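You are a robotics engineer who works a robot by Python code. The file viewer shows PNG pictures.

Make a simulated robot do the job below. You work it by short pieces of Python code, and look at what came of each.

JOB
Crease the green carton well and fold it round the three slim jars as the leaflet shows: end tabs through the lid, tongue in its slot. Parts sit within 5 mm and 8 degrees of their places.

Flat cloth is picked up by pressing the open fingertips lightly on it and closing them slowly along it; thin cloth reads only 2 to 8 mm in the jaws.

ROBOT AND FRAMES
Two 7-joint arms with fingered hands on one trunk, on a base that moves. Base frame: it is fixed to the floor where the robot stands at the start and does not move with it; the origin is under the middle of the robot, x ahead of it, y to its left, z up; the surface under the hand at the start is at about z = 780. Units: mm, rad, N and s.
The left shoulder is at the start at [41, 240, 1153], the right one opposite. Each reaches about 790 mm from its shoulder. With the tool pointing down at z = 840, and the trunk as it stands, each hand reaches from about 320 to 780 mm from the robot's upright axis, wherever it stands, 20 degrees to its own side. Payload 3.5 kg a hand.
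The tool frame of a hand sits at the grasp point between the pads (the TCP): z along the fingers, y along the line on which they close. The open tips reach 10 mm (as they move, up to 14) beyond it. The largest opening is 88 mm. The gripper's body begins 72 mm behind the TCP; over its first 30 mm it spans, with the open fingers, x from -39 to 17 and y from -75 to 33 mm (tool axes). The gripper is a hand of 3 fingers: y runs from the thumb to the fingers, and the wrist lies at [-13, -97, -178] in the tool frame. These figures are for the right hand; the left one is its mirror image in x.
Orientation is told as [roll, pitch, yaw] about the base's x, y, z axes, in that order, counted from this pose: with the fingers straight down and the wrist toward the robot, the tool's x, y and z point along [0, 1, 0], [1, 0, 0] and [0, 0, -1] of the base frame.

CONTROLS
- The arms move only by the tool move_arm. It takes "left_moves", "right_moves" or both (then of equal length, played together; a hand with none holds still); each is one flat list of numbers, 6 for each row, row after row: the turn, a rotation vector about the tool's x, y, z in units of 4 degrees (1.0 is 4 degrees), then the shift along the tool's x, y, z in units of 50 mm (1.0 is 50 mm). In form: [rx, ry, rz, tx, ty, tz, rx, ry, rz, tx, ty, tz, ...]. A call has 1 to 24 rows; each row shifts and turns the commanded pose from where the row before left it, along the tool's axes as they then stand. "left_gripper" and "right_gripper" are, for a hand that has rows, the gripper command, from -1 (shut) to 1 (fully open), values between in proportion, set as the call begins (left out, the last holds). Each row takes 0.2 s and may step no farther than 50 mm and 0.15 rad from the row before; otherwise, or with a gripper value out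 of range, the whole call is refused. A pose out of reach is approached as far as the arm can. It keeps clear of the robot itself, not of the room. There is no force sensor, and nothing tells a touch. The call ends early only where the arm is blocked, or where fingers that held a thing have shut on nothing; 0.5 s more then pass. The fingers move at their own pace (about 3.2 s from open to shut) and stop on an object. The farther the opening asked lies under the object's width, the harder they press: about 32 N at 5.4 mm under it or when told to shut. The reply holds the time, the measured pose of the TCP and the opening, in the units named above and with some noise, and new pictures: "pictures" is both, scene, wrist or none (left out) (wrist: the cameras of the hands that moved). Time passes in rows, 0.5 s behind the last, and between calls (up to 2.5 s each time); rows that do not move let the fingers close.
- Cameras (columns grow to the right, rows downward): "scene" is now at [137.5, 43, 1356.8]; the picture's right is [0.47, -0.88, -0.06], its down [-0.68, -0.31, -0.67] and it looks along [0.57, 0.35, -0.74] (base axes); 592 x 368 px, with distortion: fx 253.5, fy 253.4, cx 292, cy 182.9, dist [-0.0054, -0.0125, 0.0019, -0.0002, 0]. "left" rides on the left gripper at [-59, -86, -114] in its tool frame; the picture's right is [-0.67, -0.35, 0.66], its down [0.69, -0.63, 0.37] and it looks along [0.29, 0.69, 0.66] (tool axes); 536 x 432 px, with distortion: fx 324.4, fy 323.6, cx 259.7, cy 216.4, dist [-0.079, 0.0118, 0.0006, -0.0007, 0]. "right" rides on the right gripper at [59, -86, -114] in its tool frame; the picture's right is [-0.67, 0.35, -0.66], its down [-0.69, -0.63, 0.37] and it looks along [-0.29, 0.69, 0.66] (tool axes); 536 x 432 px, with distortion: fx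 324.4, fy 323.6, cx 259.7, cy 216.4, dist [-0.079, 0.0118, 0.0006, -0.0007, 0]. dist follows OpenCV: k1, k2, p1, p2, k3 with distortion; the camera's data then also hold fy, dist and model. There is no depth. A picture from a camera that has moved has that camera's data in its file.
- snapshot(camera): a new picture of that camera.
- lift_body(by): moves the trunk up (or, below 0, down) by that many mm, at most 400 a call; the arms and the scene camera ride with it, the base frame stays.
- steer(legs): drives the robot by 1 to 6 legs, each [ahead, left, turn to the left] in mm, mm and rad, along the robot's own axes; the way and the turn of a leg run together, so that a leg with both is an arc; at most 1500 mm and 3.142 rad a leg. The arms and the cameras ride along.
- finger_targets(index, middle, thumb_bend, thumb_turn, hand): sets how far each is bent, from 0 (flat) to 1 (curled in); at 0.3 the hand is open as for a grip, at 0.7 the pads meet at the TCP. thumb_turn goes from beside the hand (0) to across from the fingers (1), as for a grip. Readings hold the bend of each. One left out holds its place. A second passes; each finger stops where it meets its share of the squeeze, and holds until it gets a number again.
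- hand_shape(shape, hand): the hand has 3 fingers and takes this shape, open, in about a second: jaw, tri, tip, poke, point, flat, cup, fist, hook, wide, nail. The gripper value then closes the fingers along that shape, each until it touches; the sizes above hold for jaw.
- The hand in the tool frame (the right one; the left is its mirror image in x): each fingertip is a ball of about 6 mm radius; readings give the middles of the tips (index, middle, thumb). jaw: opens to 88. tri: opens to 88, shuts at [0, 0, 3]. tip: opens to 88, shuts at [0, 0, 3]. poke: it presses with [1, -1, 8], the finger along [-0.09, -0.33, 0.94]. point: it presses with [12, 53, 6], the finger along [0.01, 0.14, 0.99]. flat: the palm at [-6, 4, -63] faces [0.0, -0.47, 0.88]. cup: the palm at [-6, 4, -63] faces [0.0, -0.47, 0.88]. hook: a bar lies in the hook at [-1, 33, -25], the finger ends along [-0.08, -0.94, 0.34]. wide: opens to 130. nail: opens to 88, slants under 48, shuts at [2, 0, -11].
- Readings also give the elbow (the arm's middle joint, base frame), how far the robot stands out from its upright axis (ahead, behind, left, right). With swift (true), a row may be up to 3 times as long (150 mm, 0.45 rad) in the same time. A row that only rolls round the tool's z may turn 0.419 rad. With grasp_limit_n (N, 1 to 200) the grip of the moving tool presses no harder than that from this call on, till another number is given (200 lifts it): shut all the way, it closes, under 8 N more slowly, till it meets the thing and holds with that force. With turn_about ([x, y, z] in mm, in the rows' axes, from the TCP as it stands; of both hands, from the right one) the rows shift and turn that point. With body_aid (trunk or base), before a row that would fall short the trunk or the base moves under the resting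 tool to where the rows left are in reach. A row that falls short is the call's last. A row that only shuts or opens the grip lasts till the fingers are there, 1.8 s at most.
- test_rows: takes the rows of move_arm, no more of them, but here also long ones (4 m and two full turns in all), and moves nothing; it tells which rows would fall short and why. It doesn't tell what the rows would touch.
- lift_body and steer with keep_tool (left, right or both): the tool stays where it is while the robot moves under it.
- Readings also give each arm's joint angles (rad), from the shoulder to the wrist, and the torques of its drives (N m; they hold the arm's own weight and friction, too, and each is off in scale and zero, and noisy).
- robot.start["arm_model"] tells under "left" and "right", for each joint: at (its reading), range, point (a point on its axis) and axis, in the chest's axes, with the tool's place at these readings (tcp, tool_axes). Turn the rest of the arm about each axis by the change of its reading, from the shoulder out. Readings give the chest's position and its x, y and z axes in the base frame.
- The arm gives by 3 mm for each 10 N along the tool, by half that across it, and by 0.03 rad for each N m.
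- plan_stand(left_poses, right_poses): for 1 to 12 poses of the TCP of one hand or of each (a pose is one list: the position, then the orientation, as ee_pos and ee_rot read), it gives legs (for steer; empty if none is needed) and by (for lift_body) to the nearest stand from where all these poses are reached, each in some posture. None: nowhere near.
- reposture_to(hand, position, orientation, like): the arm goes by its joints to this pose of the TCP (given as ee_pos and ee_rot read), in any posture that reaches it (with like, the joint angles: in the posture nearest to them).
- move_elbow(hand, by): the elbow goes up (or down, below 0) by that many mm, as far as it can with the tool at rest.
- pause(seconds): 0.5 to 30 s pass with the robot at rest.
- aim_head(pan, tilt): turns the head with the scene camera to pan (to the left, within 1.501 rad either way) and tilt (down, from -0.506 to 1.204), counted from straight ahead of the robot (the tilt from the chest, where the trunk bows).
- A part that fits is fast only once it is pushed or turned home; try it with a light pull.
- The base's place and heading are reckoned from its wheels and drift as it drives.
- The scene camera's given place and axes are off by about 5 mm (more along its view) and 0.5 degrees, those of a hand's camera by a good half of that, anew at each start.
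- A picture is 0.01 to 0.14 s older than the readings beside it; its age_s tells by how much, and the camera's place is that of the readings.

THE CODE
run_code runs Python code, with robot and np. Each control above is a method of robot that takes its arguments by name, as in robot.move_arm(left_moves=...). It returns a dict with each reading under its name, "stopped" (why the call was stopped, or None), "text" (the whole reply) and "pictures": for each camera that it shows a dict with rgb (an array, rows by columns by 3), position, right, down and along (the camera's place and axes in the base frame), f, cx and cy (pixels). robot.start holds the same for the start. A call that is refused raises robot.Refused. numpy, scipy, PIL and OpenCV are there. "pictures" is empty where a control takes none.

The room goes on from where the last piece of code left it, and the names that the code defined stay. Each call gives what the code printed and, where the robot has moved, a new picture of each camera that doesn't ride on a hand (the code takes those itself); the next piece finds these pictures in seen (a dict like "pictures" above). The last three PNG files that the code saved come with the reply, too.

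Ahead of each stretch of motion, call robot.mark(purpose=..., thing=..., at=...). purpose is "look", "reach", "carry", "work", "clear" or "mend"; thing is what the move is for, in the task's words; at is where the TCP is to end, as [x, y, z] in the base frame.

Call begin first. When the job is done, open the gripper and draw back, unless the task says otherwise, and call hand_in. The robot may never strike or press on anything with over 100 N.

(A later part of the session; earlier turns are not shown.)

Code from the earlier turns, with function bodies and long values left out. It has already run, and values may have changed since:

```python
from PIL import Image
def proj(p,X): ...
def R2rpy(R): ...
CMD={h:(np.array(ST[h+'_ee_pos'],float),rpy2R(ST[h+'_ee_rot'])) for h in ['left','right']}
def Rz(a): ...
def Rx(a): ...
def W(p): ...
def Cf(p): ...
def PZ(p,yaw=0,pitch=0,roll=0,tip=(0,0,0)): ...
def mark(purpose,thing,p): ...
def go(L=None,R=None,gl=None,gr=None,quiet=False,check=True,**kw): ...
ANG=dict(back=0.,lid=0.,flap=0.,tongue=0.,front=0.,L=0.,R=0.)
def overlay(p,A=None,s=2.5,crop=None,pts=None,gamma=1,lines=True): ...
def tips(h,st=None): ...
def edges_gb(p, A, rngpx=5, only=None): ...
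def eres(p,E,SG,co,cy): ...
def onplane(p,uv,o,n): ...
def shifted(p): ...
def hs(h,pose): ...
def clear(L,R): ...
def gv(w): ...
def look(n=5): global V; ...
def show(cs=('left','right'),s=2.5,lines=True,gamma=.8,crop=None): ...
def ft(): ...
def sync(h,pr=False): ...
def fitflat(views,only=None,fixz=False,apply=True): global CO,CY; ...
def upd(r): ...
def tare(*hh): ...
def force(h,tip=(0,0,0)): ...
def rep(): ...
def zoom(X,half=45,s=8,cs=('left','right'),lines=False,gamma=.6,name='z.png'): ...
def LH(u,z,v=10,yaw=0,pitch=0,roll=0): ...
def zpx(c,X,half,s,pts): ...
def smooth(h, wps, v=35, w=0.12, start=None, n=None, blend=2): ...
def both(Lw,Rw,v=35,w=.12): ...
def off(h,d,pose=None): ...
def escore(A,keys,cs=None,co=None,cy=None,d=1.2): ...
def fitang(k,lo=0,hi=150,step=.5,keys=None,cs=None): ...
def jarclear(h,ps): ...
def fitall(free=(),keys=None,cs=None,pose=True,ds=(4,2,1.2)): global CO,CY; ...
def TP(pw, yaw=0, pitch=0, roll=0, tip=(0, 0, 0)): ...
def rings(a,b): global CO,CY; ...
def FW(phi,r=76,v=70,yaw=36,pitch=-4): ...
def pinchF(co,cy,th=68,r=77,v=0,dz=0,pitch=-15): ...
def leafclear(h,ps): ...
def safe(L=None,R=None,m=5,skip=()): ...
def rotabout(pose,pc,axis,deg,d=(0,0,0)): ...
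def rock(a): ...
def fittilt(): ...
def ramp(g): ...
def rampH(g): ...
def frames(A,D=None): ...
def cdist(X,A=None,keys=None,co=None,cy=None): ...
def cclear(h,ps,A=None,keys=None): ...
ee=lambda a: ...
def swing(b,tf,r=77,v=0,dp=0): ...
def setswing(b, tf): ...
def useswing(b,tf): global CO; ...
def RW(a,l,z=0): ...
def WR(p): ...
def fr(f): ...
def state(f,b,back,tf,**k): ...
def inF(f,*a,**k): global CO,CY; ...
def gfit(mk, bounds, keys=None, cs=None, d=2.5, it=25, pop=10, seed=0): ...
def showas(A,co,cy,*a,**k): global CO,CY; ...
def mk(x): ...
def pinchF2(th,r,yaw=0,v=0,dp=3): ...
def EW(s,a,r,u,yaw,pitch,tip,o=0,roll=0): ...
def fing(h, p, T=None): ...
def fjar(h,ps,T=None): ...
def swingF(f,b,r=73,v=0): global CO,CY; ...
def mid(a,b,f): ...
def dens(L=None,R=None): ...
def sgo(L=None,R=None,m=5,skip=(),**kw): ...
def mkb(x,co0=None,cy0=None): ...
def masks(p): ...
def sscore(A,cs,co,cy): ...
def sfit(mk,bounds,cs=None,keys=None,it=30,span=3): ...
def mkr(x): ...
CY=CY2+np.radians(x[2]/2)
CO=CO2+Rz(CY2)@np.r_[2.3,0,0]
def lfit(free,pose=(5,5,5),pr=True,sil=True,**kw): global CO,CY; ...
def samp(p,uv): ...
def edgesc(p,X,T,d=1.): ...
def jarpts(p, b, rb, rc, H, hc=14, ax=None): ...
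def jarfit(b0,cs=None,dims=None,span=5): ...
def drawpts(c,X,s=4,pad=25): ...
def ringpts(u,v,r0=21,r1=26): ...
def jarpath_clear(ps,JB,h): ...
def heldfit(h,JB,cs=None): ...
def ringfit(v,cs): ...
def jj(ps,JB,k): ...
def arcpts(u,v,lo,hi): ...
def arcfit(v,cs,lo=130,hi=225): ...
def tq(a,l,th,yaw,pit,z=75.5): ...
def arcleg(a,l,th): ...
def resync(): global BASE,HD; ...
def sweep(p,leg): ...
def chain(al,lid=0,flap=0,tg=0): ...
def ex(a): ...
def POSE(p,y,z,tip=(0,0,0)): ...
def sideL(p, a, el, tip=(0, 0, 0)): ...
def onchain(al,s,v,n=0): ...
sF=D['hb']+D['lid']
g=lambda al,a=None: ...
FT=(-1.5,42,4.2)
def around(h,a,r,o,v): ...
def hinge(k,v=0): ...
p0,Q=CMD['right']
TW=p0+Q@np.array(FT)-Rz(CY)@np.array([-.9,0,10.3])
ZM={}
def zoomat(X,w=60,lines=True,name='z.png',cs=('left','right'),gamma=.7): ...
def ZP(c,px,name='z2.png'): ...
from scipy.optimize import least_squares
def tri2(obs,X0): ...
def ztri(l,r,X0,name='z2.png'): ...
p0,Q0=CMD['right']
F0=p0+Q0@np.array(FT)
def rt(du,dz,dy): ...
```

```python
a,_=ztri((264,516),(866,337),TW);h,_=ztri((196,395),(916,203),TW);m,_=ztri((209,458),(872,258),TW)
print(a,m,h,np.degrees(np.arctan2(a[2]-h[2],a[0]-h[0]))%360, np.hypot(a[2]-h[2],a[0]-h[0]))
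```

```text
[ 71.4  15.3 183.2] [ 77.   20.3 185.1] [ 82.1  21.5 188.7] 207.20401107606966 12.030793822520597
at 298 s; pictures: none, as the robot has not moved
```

```python
sgo(None,[rt(-7.6,-4.2,-10),rt(-6.8,-5.2,-10)])
look(6);rep()
zoomat(TW,70,lines=False,name='z2.png')
```

```text
near {'hands': 31.9}
left jaw [0.71, 0.71, 0.72, 1.0] [[-5.2, 2.6, 2.6], [9.4, 4.2, 2.7], [-0.2, -5.3, 1.8]] -> carton [[83.4, 56.8, 177.2], [81.2, 64.9, 165.2], [74.6, 59.6, 175.8]]
right jaw [0.38, 0.37, 0.37, 0.98] [[5.0, 41.1, 3.5], [-9.0, 42.2, 3.7], [0.0, -43.3, 2.8]] -> carton [[70.5, 6.2, 188.8], [72.1, -7.7, 188.3], [-10.6, -2.2, 211.1]]
F on L [ 0.8  0.1 -4.2] on R [-0.7  0.2  2.4]
at 299 s; pictures: scene, z2.png
```

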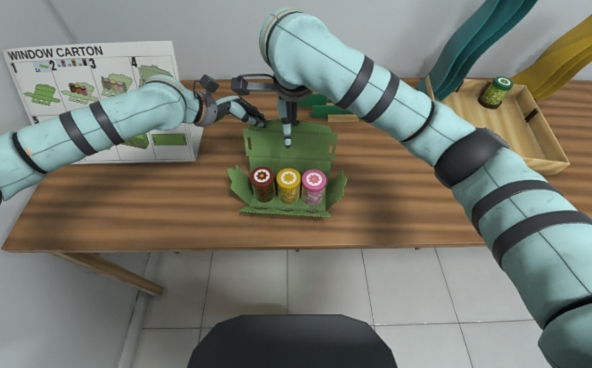

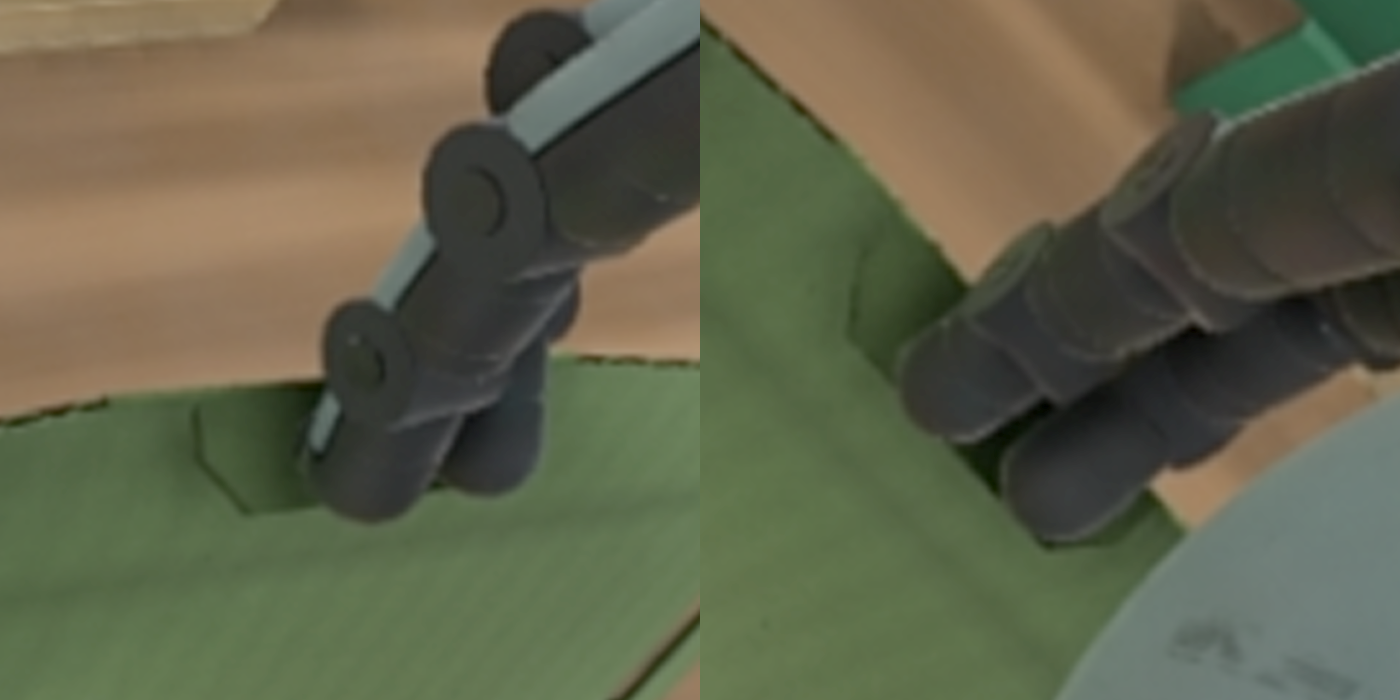

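```python
a,e1=ztri((248,514),(849,339),TW);h,e2=ztri((193,393),(901,200),TW);m,e3=ztri((200,458),(857,257),TW)
print(a,m,h,e1,e2,e3,np.degrees(np.arctan2(a[2]-h[2],a[0]-h[0]))%360, np.hypot(a[2]-h[2],a[0]-h[0]))
ANG.update(tongue=130)
lfit(dict(back=(72,80),lid=(-5,5),flap=(-8,8),tongue=(110,150)),pose=(2,2,1),sil=False,d=1.5,it=70)
zoomat(TW,110)
```

```text
[ 72.   15.6 181. ] [ 76.8  21.2 184.5] [ 81.3  22.8 189.4] 0.3 0.6 0.3 222.08916217383228 12.531959144523256
shift [-1.2 -0.6] yaw 0.2 {'back': 75.4, 'lid': 0.1, 'flap': 0.4, 'tongue': 135.0} score 25753
at 299 s; pictures: z.png
```

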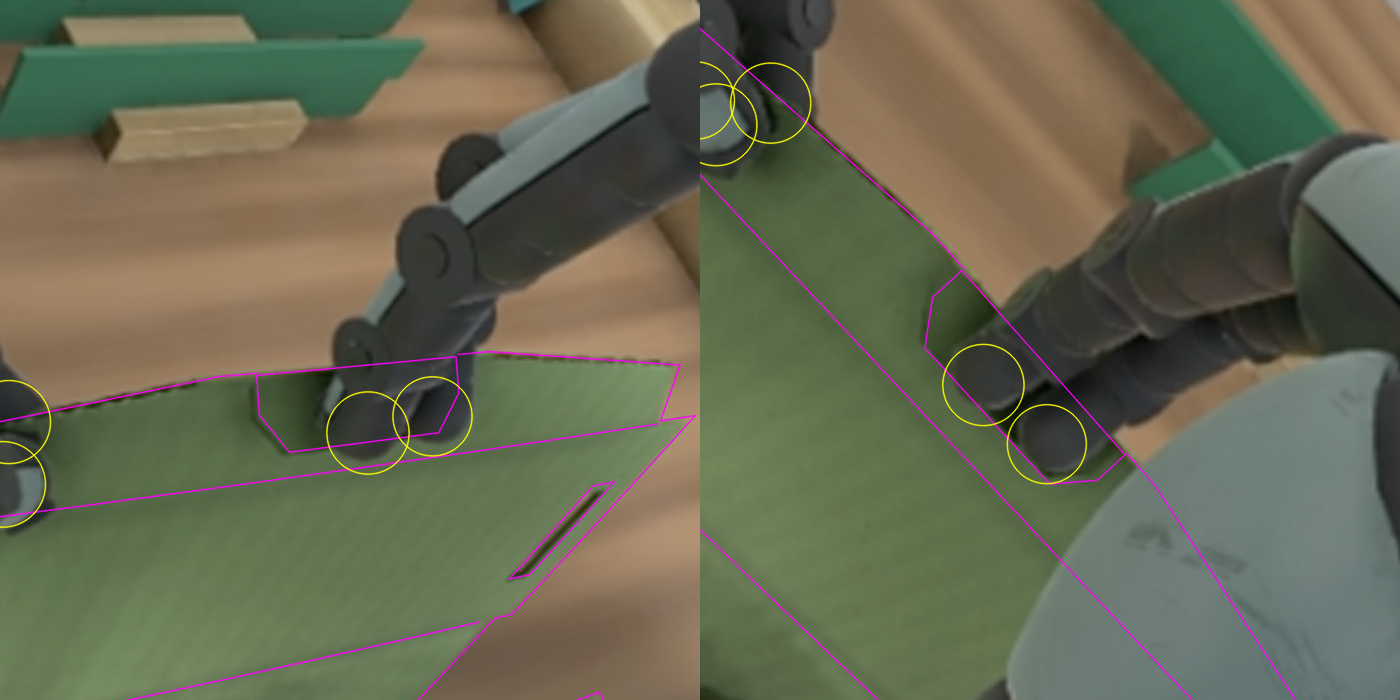

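```python
upd(robot.pause(seconds=4))
sgo(None,[rt(-8.3,-3,-10),rt(-8.5,0,-9),rt(-7,3,-8),rt(-4,7,-6),rt(0,12,-4)])
look(6);rep()
lfit(dict(back=(72,80),lid=(-5,5),flap=(-8,8),tongue=(55,110)),pose=(2,2,1),sil=False,d=1.5,it=70)
zoomat(TW,90);zoomat(TW,70,lines=False,name='z2.png')
```

```text
near {'hands': 33.5}
left jaw [0.71, 0.71, 0.72, 1.0] [[-5.2, 2.6, 2.6], [9.4, 4.2, 2.7], [-0.2, -4.7, 1.9]] -> carton [[84.8, 57.1, 177.3], [82.6, 65.3, 165.3], [76.5, 60.0, 175.7]]
right jaw [0.37, 0.38, 0.37, 0.98] [[5.0, 41.1, 3.5], [-8.8, 42.6, 2.6], [0.0, -43.3, 2.8]] -> carton [[79.1, 5.6, 203.7], [82.7, -7.8, 204.2], [-0.6, -11.0, 226.6]]
F on L [ 0.2 -0.2 -3.6] on R [-1.  -0.3  1.1]
shift [ 1.2 -0.7] yaw -0.1 {'back': 75.8, 'lid': 0.2, 'flap': -0.4, 'tongue': 73.2} score 22889
at 304 s; pictures: scene, z.png, z2.png
```

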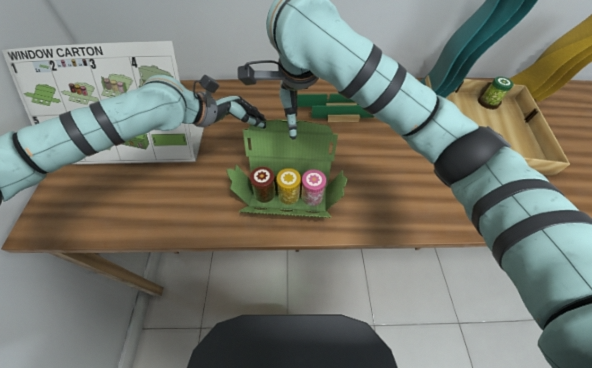

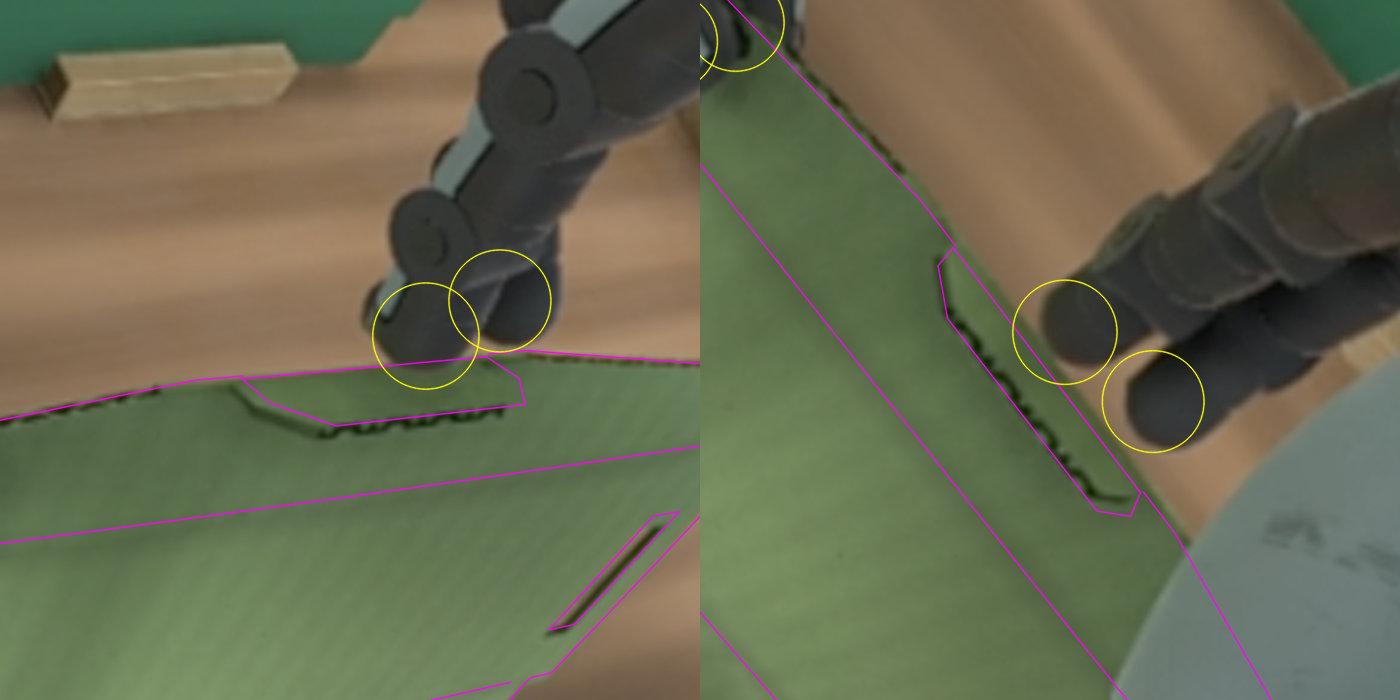

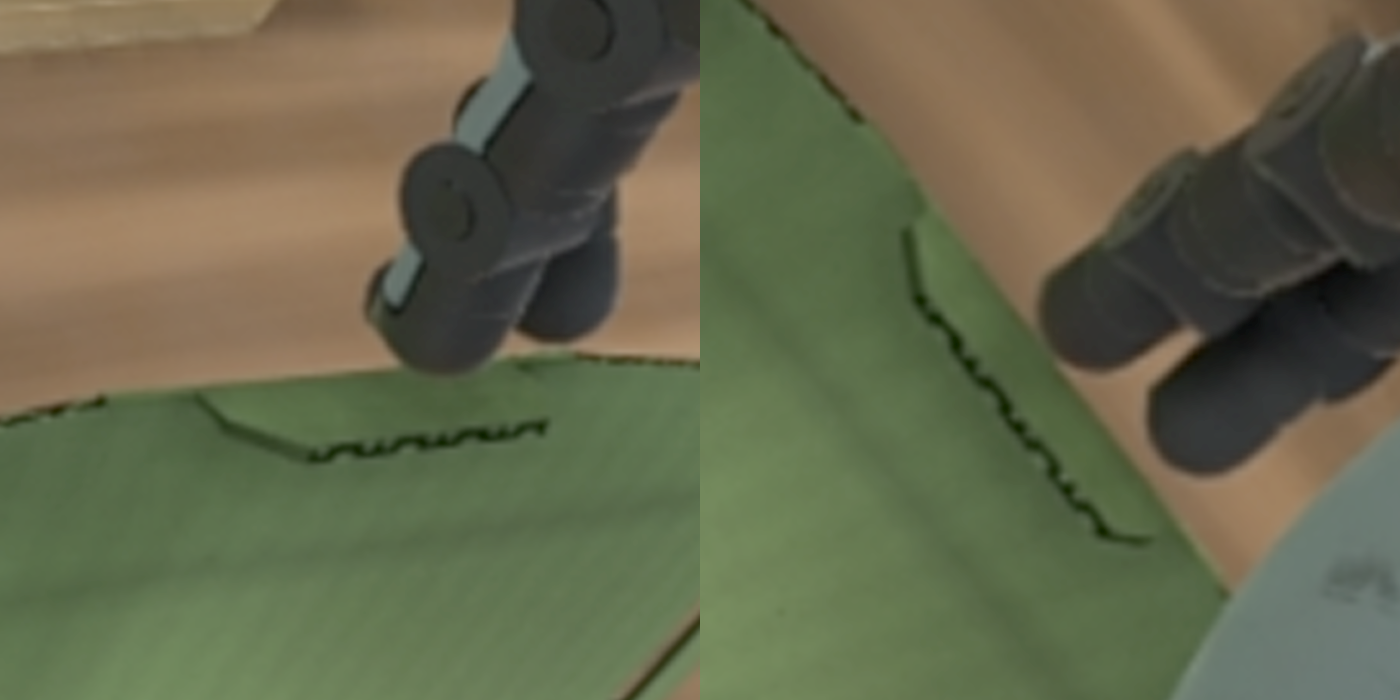

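```python
a,e1=ztri((309,457),(917,297),TW);h,e2=ztri((197,394),(927,211),TW);b_,e3=ztri((548,426),(1108,538),TW)
print(a,b_,h,e1,e2,e3,np.degrees(np.arctan2(a[2]-h[2],a[0]-h[0]))%360, np.hypot(a[2]-h[2],a[0]-h[0]))
```

```text
[ 73.3  15.7 191.2] [ 73.7 -14.2 191.2] [ 83.5  20.3 185.4] 1.5 1.2 1.4 150.37625124882626 11.733712115098097
at 304 s; pictures: none, as the robot has not moved
```

```python
def rt(du,dz,dy,dp=0): 
    Q=Rz(np.radians(dy))@Q0@Rx(np.radians(dp));return (F0+Rz(CY)@np.array([du,0,dz])-Q@np.array(FT),Q)
print(np.degrees(R2rpy(rt(0,0,-10,0)[1])),np.degrees(R2rpy(rt(0,0,-10,-10)[1])))
mark('work','green carton: crease the tongue further',rt(-5.5,-9.5,-10,-10)[0])
sgo(None,[rt(-4,6,-6,-2),rt(-7.5,1,-9,-5),rt(-8,-3,-10,-7),rt(-7,-6,-10,-9),rt(-6.2,-8,-10,-10),rt(-5.2,-9.3,-10,-10)])
look(6);rep()
lfit(dict(back=(72,80),lid=(-5,5),flap=(-8,8),tongue=(125,170)),pose=(2,2,1),sil=False,d=1.5,it=70)
zoomat(TW,90);zoomat(TW,70,lines=False,name='z2.png')
```

```text
[ 0.   15.   12.46] [-0.    5.   12.46]
left jaw [0.71, 0.71, 0.72, 1.0] [[-5.2, 2.6, 2.6], [9.4, 4.2, 2.7], [-0.2, -4.7, 1.9]] -> carton [[83.6, 58.0, 177.2], [81.4, 66.2, 165.2], [75.3, 60.9, 175.5]]
right jaw [0.38, 0.38, 0.37, 0.98] [[4.7, 41.1, 4.8], [-9.0, 40.7, 3.6], [0.0, -43.3, 2.8]] -> carton [[72.1, 7.2, 182.0], [72.3, -6.5, 183.3], [-11.6, -0.9, 191.4]]
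F on L [ 1.9 -0.6 -4.8] on R [-2.5  0.2  3. ]
shift [-0.7  0.4] yaw 0.3 {'back': 76.1, 'lid': -0.3, 'flap': -4.0, 'tongue': 156.1} score 19780
at 306 s; pictures: scene, z.png, z2.png
```

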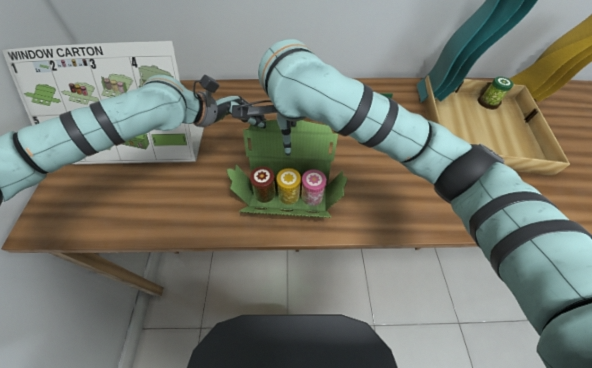

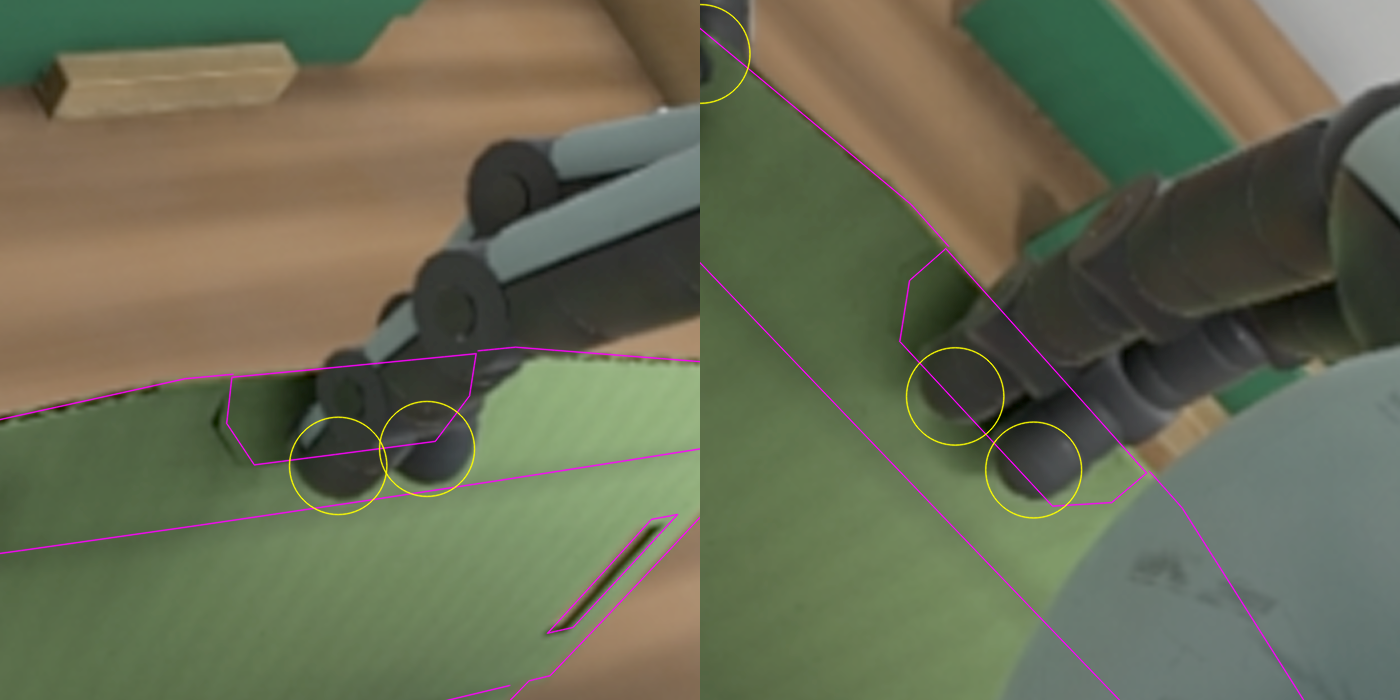

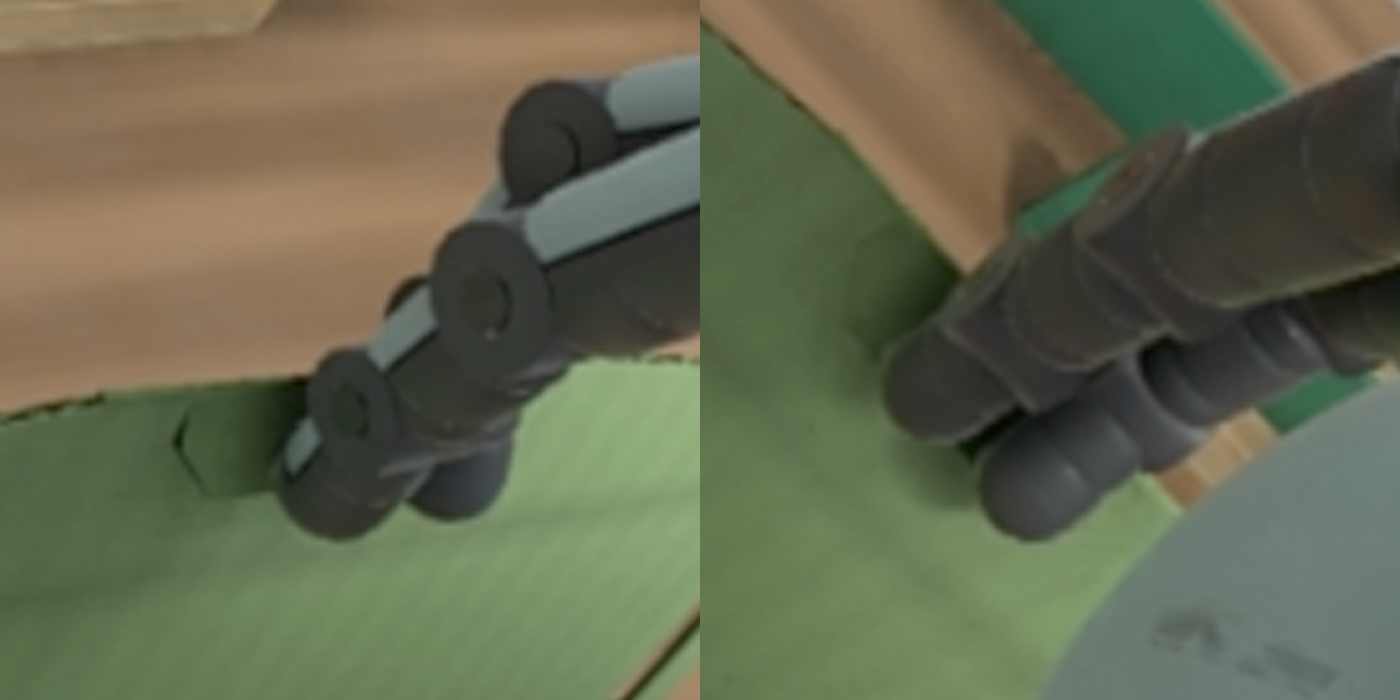

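```python
upd(robot.pause(seconds=2))
ANG.update(flap=0,lid=0,back=75.5,tongue=88)
Fh,aF=hinge('flap')
gl_=sideL(onchain(75.5,sF-11,65),75.5,0,tip=(0,-1,0))
R=[rt(-7,-7.5,-10,-10),rt(-8.5,-3,-10,-8),rt(-8.5,1,-10,-6),rt(-5,8,-10,-4)]
sgo(None,R)
L=[CMD['left']]+smooth('left',[gl_],v=12,w=.13)
R=[rt(2,15,-9,-3)]*3+smooth('right',[PZ(around(Fh,aF,42,17,30),3,12,tip=FT),PZ(around(Fh,aF,19,16,64),0,12,tip=FT)],v=18,start=rt(2,15,-9,-3))
print(len(L),len(R),clear(L,R),cclear('left',L))
mark('reach','green carton: flap',R[-1][0])
sgo(L,R,gl=gv(16))
go([gl_]*2,None,gl=-1,grasp_limit_n=30,quiet=True)
look(6);tare();ft()
lfit(dict(back=(72,80),lid=(-3,3),flap=(-4,4),tongue=(70,110)),pose=(4,4,3),sil=False,d=2,it=70)
show(('left','right'),s=2)
```

```text
near {'hands': 39.7}
7 9 (40.0, 0, [8, 8]) {'lid': (11, 4, 4), 'flap': (23, 2, 4)}
left jaw [0.7, 0.7, 0.72, 1.0] [[-5.0, 3.5, 2.8], [9.1, 5.5, 2.5], [0.0, -3.9, 1.6]] -> carton [[78.8, 61.1, 154.1], [77.1, 61.3, 139.9], [70.3, 62.2, 151.1]]
right jaw [0.37, 0.37, 0.37, 0.98] [[5.3, 41.5, 4.5], [-9.0, 41.7, 2.4], [0.0, -43.3, 2.8]] -> carton [[97.1, 70.5, 173.7], [97.7, 56.2, 175.7], [14.5, 65.1, 193.3]]
shift [0.1 0.6] yaw -0.8 {'back': 75.4, 'lid': -0.9, 'flap': -2.3, 'tongue': 93.9} score 18016
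at 313 s; pictures: scene, left.png, right.png
```

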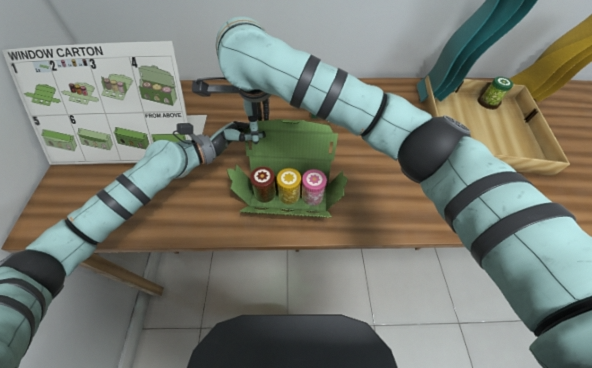

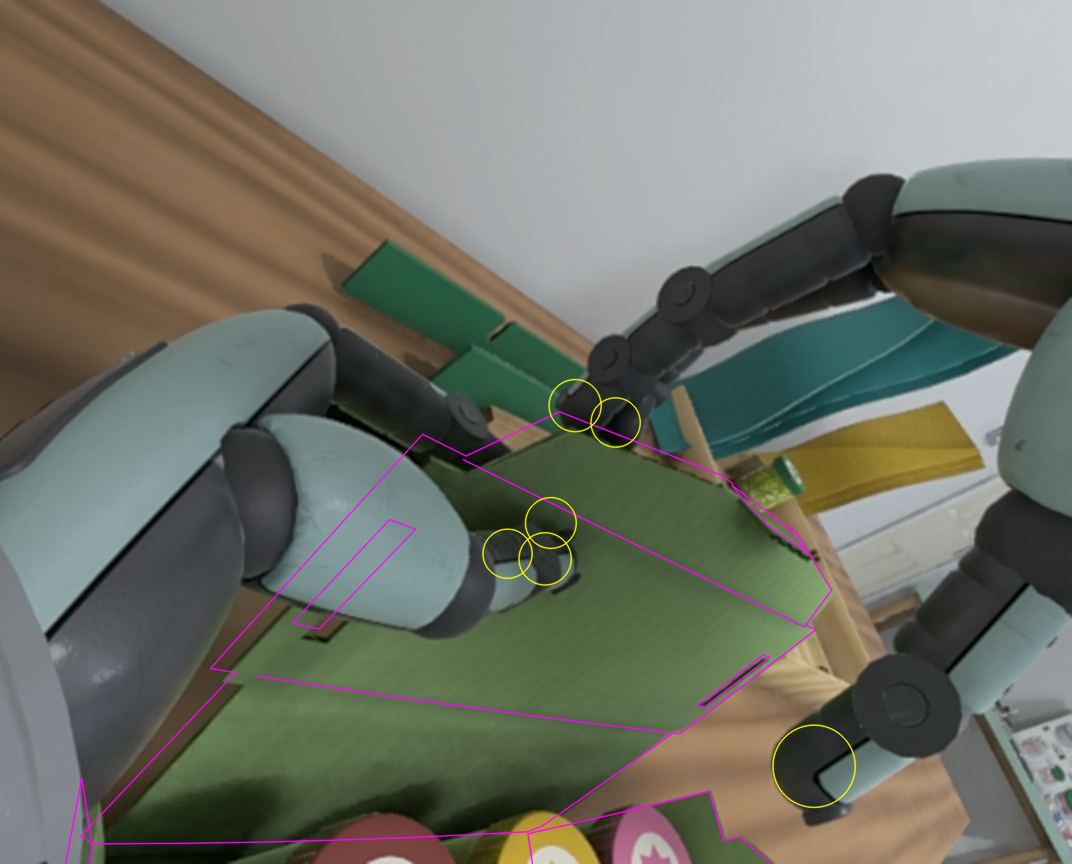

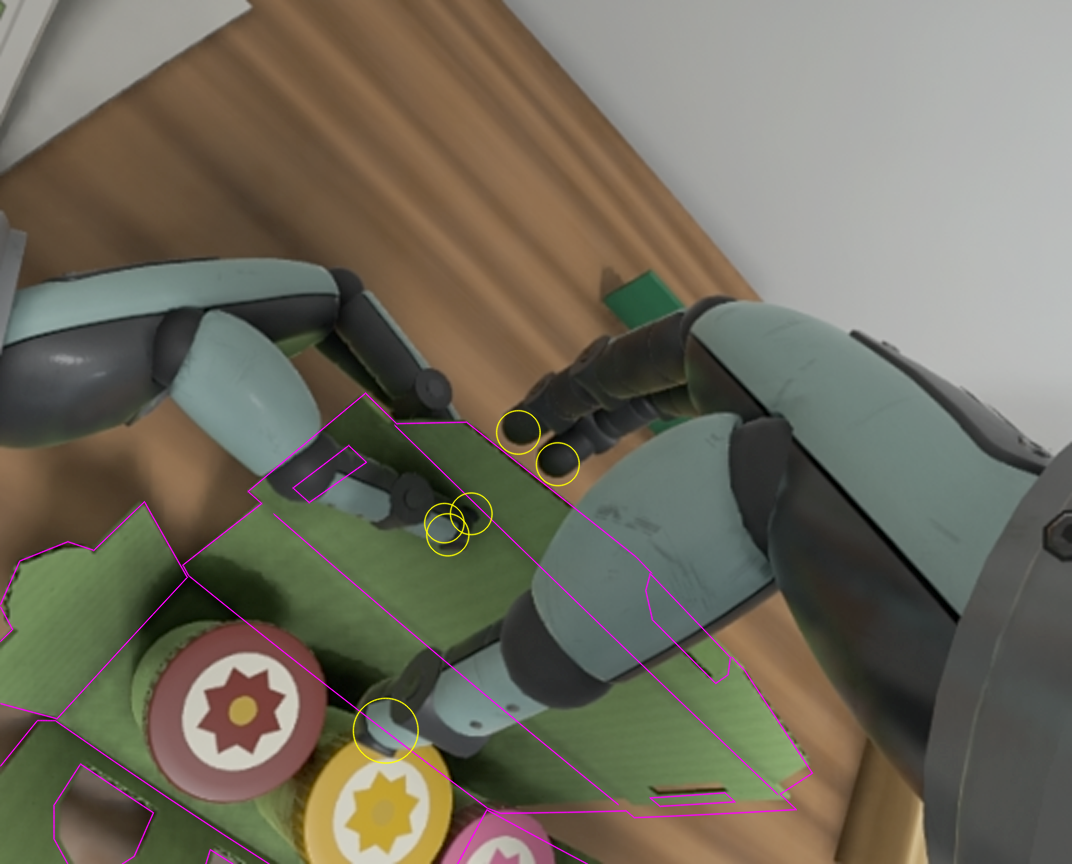

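```python
Fh,_=hinge('flap');aF=75.;FW_=W(Fh+[0,62,0]);CYF=CY;COF=CO.copy()
def fp(th,c,r=17.5,pit=12,dn=0,v=63):
    global CO,CY
    s=(CO,CY);CO,CY=COF,CYF;t=np.radians(th)
    p=PZ(around(Fh,aF+th,r,5.5,v)+c*np.cos(t)*ex(aF+90)+dn*np.sin(t)*ex(aF+180),0,pit,tip=FT);CO,CY=s;return p
R=[fp(0,0),fp(6,5),fp(18,8),fp(32,10),fp(46,10),fp(60,9)]
mark('work','green carton: crease the flap',fp(150,6,pit=-15)[0])
sgo(None,R)
look(6);rep()
lfit(dict(back=(68,82),lid=(-3,18),flap=(10,70),tongue=(75,105)),pose=(6,5,4),sil=False,d=3,it=70)
show(('left','right'),s=2)
```

```text
left jaw [0.71, 0.71, 0.72, 1.0] [[-5.4, 1.7, 2.6], [11.1, 3.9, 3.2], [0.2, -4.6, 1.7]] -> carton [[75.9, 61.9, 155.1], [73.8, 61.2, 138.6], [68.3, 62.7, 151.3]]
right jaw [0.38, 0.37, 0.37, 0.98] [[5.0, 42.2, 3.2], [-10.4, 42.1, 3.2], [0.0, -43.3, 2.8]] -> carton [[65.5, 69.5, 178.0], [65.5, 54.1, 178.1], [-18.0, 64.4, 196.1]]
F on L [-4.1  1.8  2.9] on R [ 3.  -0.5  1.1]
shift [ 1.5 -1.1] yaw 1.4 {'back': 77.6, 'lid': -1.4, 'flap': 51.1, 'tongue': 86.7} score 19371
at 315 s; pictures: scene, left.png, right.png
```

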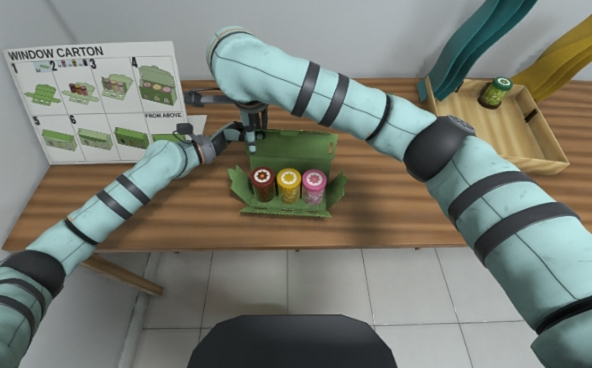

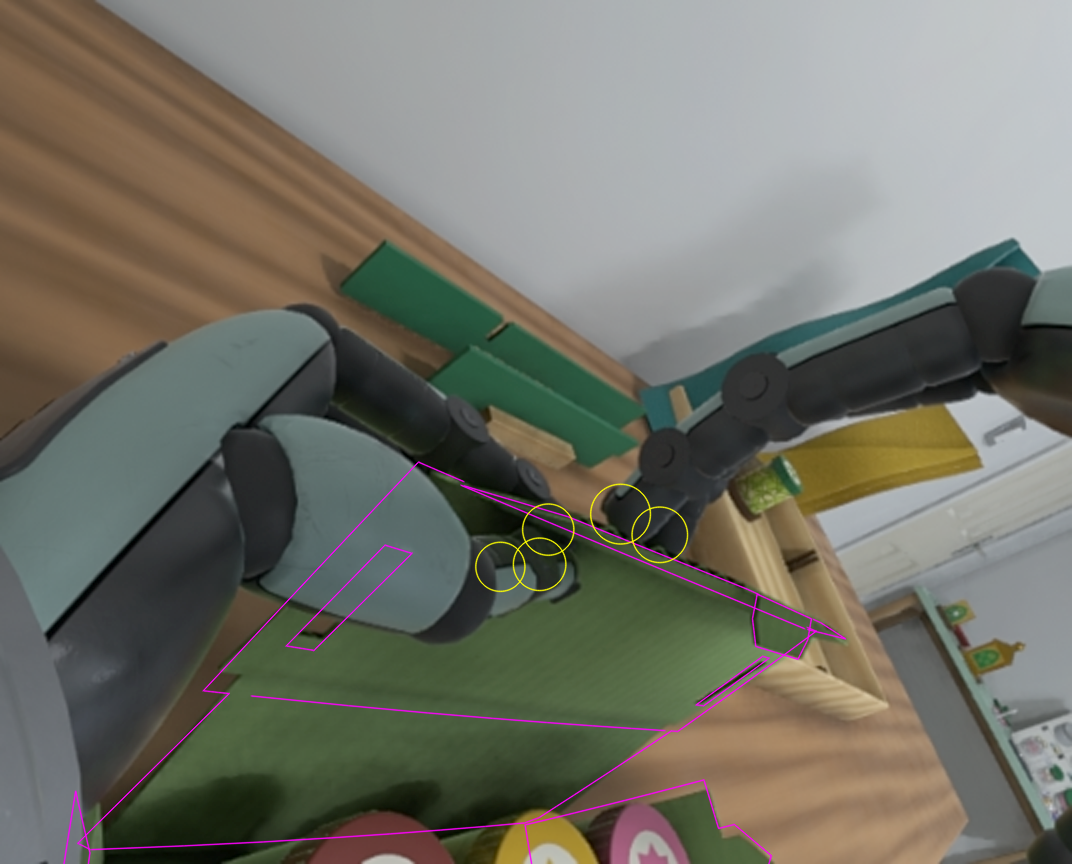

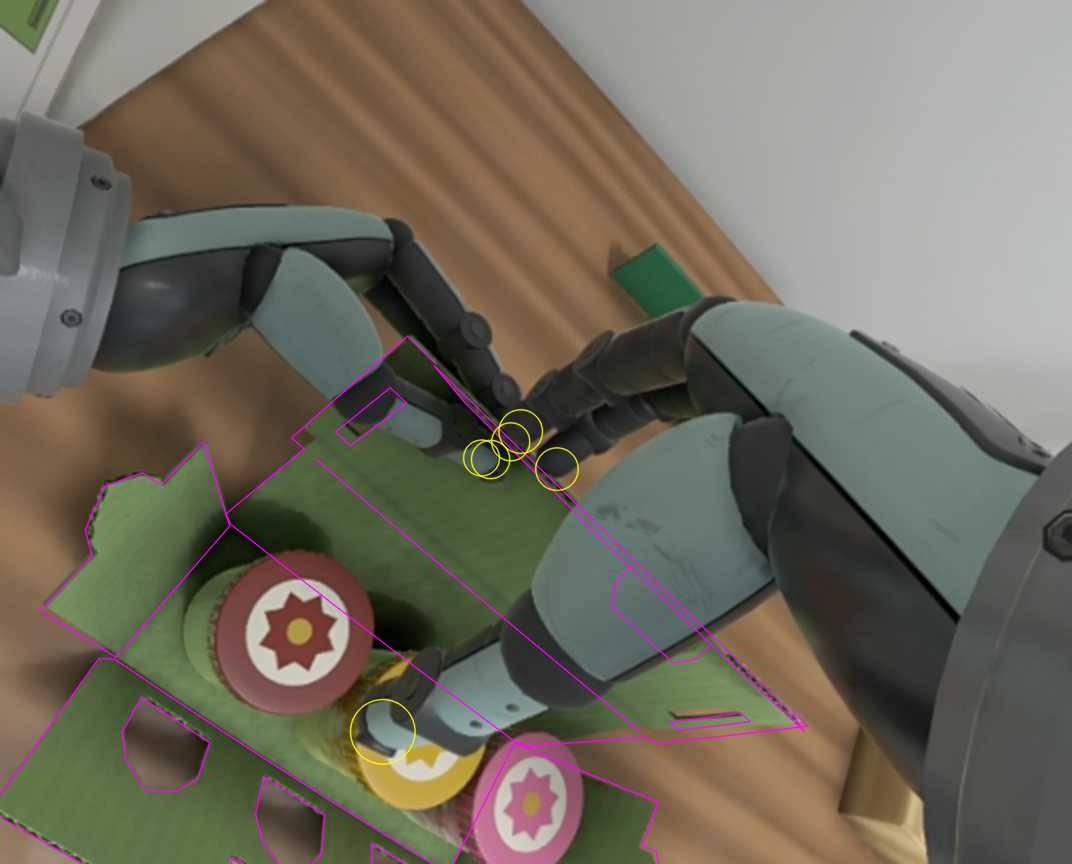

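```python
sgo(None,[fp(70,8,16.5,10),fp(82,7,16,7),fp(90,6,16,4)])
rep()
upd(robot.finger_targets(thumb_bend=0.3,hand='left'))
look(6);rep()
lfit(dict(back=(70,82),lid=(-3,10),flap=(65,105),tongue=(75,105)),pose=(4,4,3),sil=False,d=3,it=70)
show(('left','right'),s=2)
```

```text
left jaw [0.71, 0.71, 0.72, 1.0] [[-5.5, 3.5, 2.8], [11.1, 3.9, 3.2], [0.2, -4.6, 1.7]] -> carton [[78.1, 61.9, 153.6], [74.3, 61.5, 137.4], [68.8, 63.1, 150.1]]
right jaw [0.38, 0.39, 0.37, 0.98] [[5.4, 40.8, 4.0], [-9.3, 39.6, 3.1], [0.0, -43.3, 2.8]] -> carton [[63.0, 69.4, 171.9], [61.5, 54.7, 172.9], [-21.0, 65.8, 178.8]]
F on L [0.7 1.3 1.2] on R [-0.8  0.2  5.1]
left fingers [0.71, 0.7, 0.35, 1.0] [[-5.5, 3.5, 2.8], [11.1, 3.9, 3.2], [7.8, -50.9, 0.3]] -> carton [[77.9, 62.3, 153.4], [74.0, 61.8, 137.3], [21.9, 65.1, 154.4]]
right jaw [0.37, 0.37, 0.37, 0.98] [[4.7, 42.2, 3.2], [-8.5, 42.3, 3.7], [0.0, -43.3, 2.8]] -> carton [[64.3, 68.7, 172.2], [64.1, 55.5, 171.8], [-21.0, 66.0, 178.6]]
F on L [-0.4  2.4  0.6] on R [-0.4  0.1  3.9]
shift [ 1.2 -0.6] yaw 0.3 {'back': 77.2, 'lid': 0.1, 'flap': 68.0, 'tongue': 75.8} score 16395
at 318 s; pictures: scene, left.png, right.png
```

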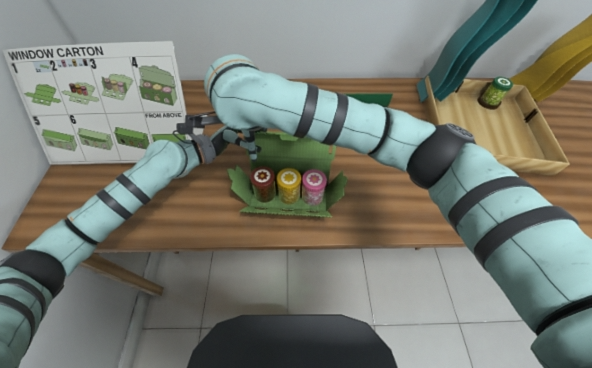

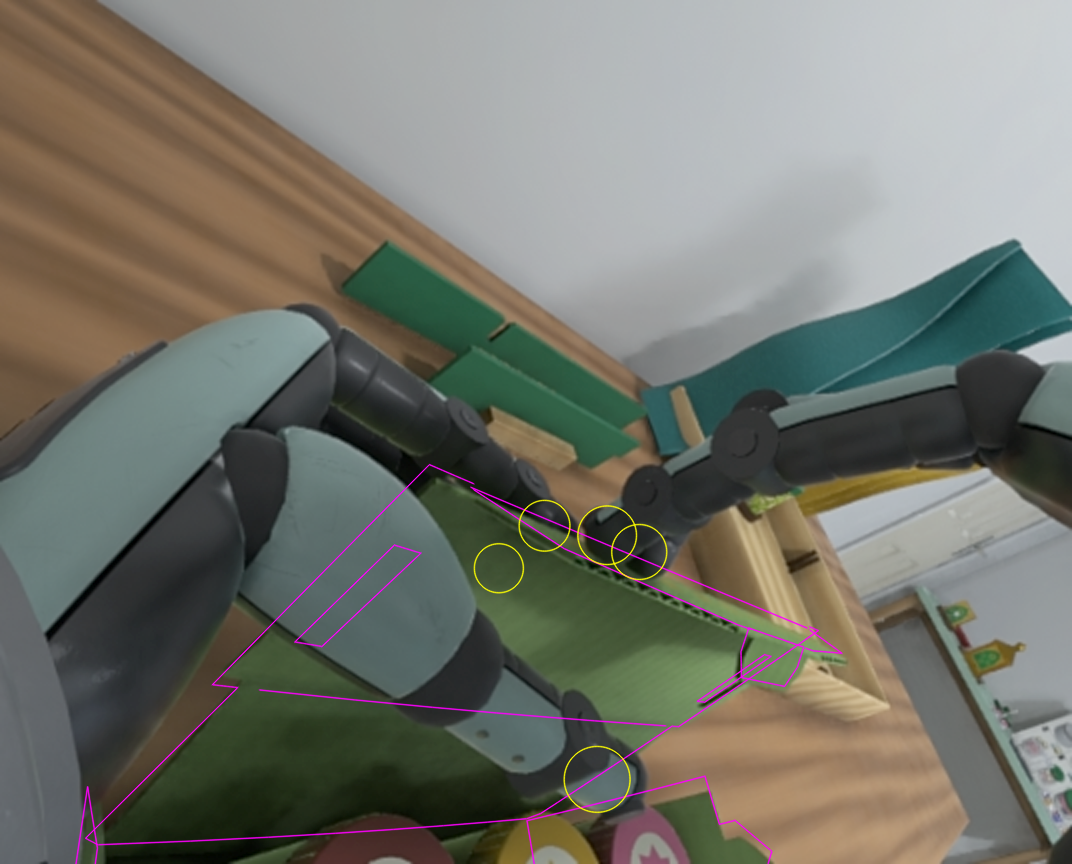

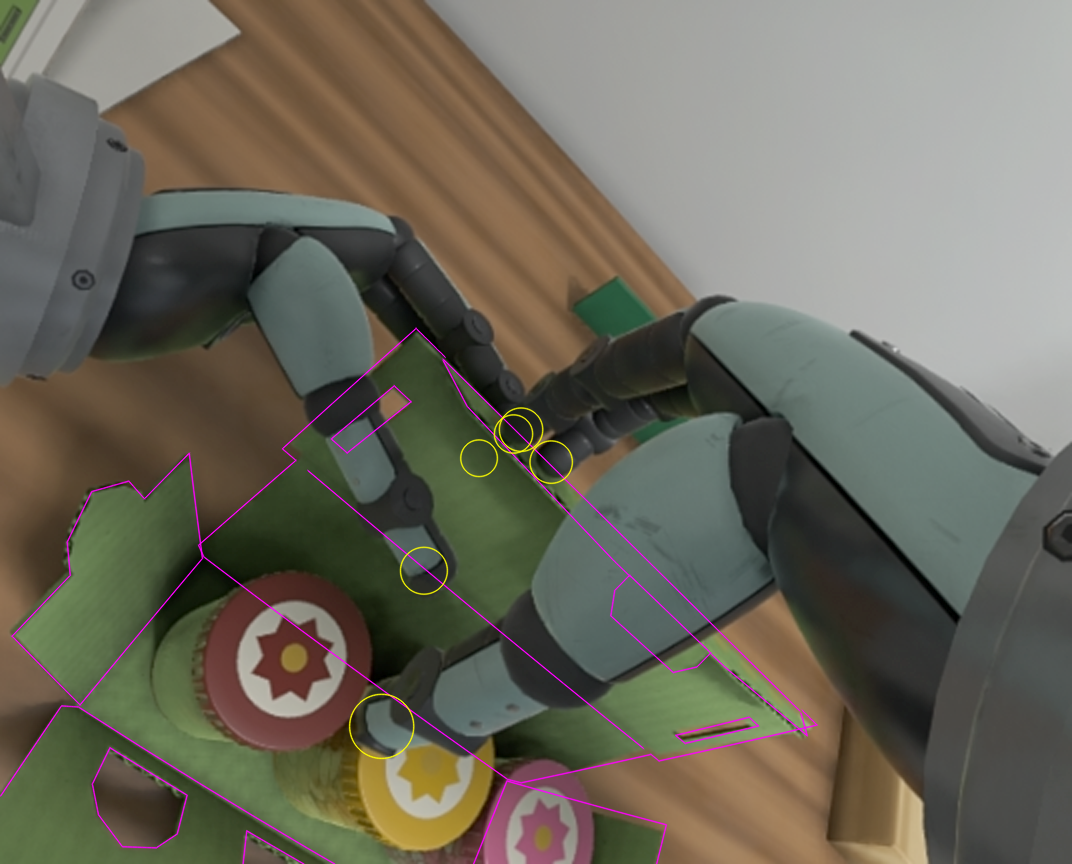

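```python
Fh,_=hinge('flap');aF=77.;CYF=CY;COF=CO.copy();print(Fh);ft()
def fp(th,r=16.5,pit=0,o=2.,c=3,v=62):
    global CO,CY
    s=(CO,CY);CO,CY=COF,CYF;t=np.radians(th)
    p=PZ(around(Fh,aF+th,r,o,v)+c*min(np.cos(t),0)*ex(aF+90),-1.5,pit,tip=FT);CO,CY=s;return p
R=[fp(th,r,p) for th,r,p in [(78,15.5,2),(92,16.5,-1),(106,17,-5),(120,17,-9),(133,17,-13),(142,17,-16)]]
sgo(None,R)
look(6);rep()
lfit(dict(back=(70,80),lid=(-5,5),flap=(105,160),tongue=(75,105)),pose=(4,4,3),sil=False,d=3,it=70)
show(('left','right'),s=2)
```

```text
[ 71.94    0.    160.934]
left fingers [0.71, 0.7, 0.35, 1.0] [[-5.5, 3.5, 2.8], [11.1, 3.9, 3.2], [7.8, -50.9, 0.3]] -> carton [[77.0, 62.5, 153.4], [73.2, 62.1, 137.3], [21.0, 65.6, 154.4]]
right jaw [0.37, 0.37, 0.37, 0.98] [[4.7, 42.2, 3.2], [-8.5, 42.3, 3.7], [0.0, -43.3, 2.8]] -> carton [[63.5, 69.0, 172.2], [63.2, 55.8, 171.8], [-21.9, 66.7, 178.6]]
near {'hands': 18.8}
left fingers [0.71, 0.7, 0.35, 1.0] [[-5.5, 3.5, 2.8], [11.1, 3.9, 3.2], [6.7, -49.2, 1.2]] -> carton [[77.1, 62.5, 153.4], [73.3, 62.1, 137.3], [23.0, 64.7, 155.0]]
right jaw [0.37, 0.38, 0.37, 0.98] [[4.7, 42.2, 3.2], [-10.3, 40.6, 3.3], [0.0, -43.3, 2.8]] -> carton [[59.4, 66.6, 153.6], [57.5, 51.7, 153.1], [-22.9, 64.0, 130.1]]
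F on L [0.1 1.9 0.4] on R [-0.8  0.7  1.4]
shift [-1.7  1. ] yaw -1.3 {'back': 71.1, 'lid': 5.2, 'flap': 150.3, 'tongue': 73.3} score 9826
at 319 s; pictures: scene, left.png, right.png
```

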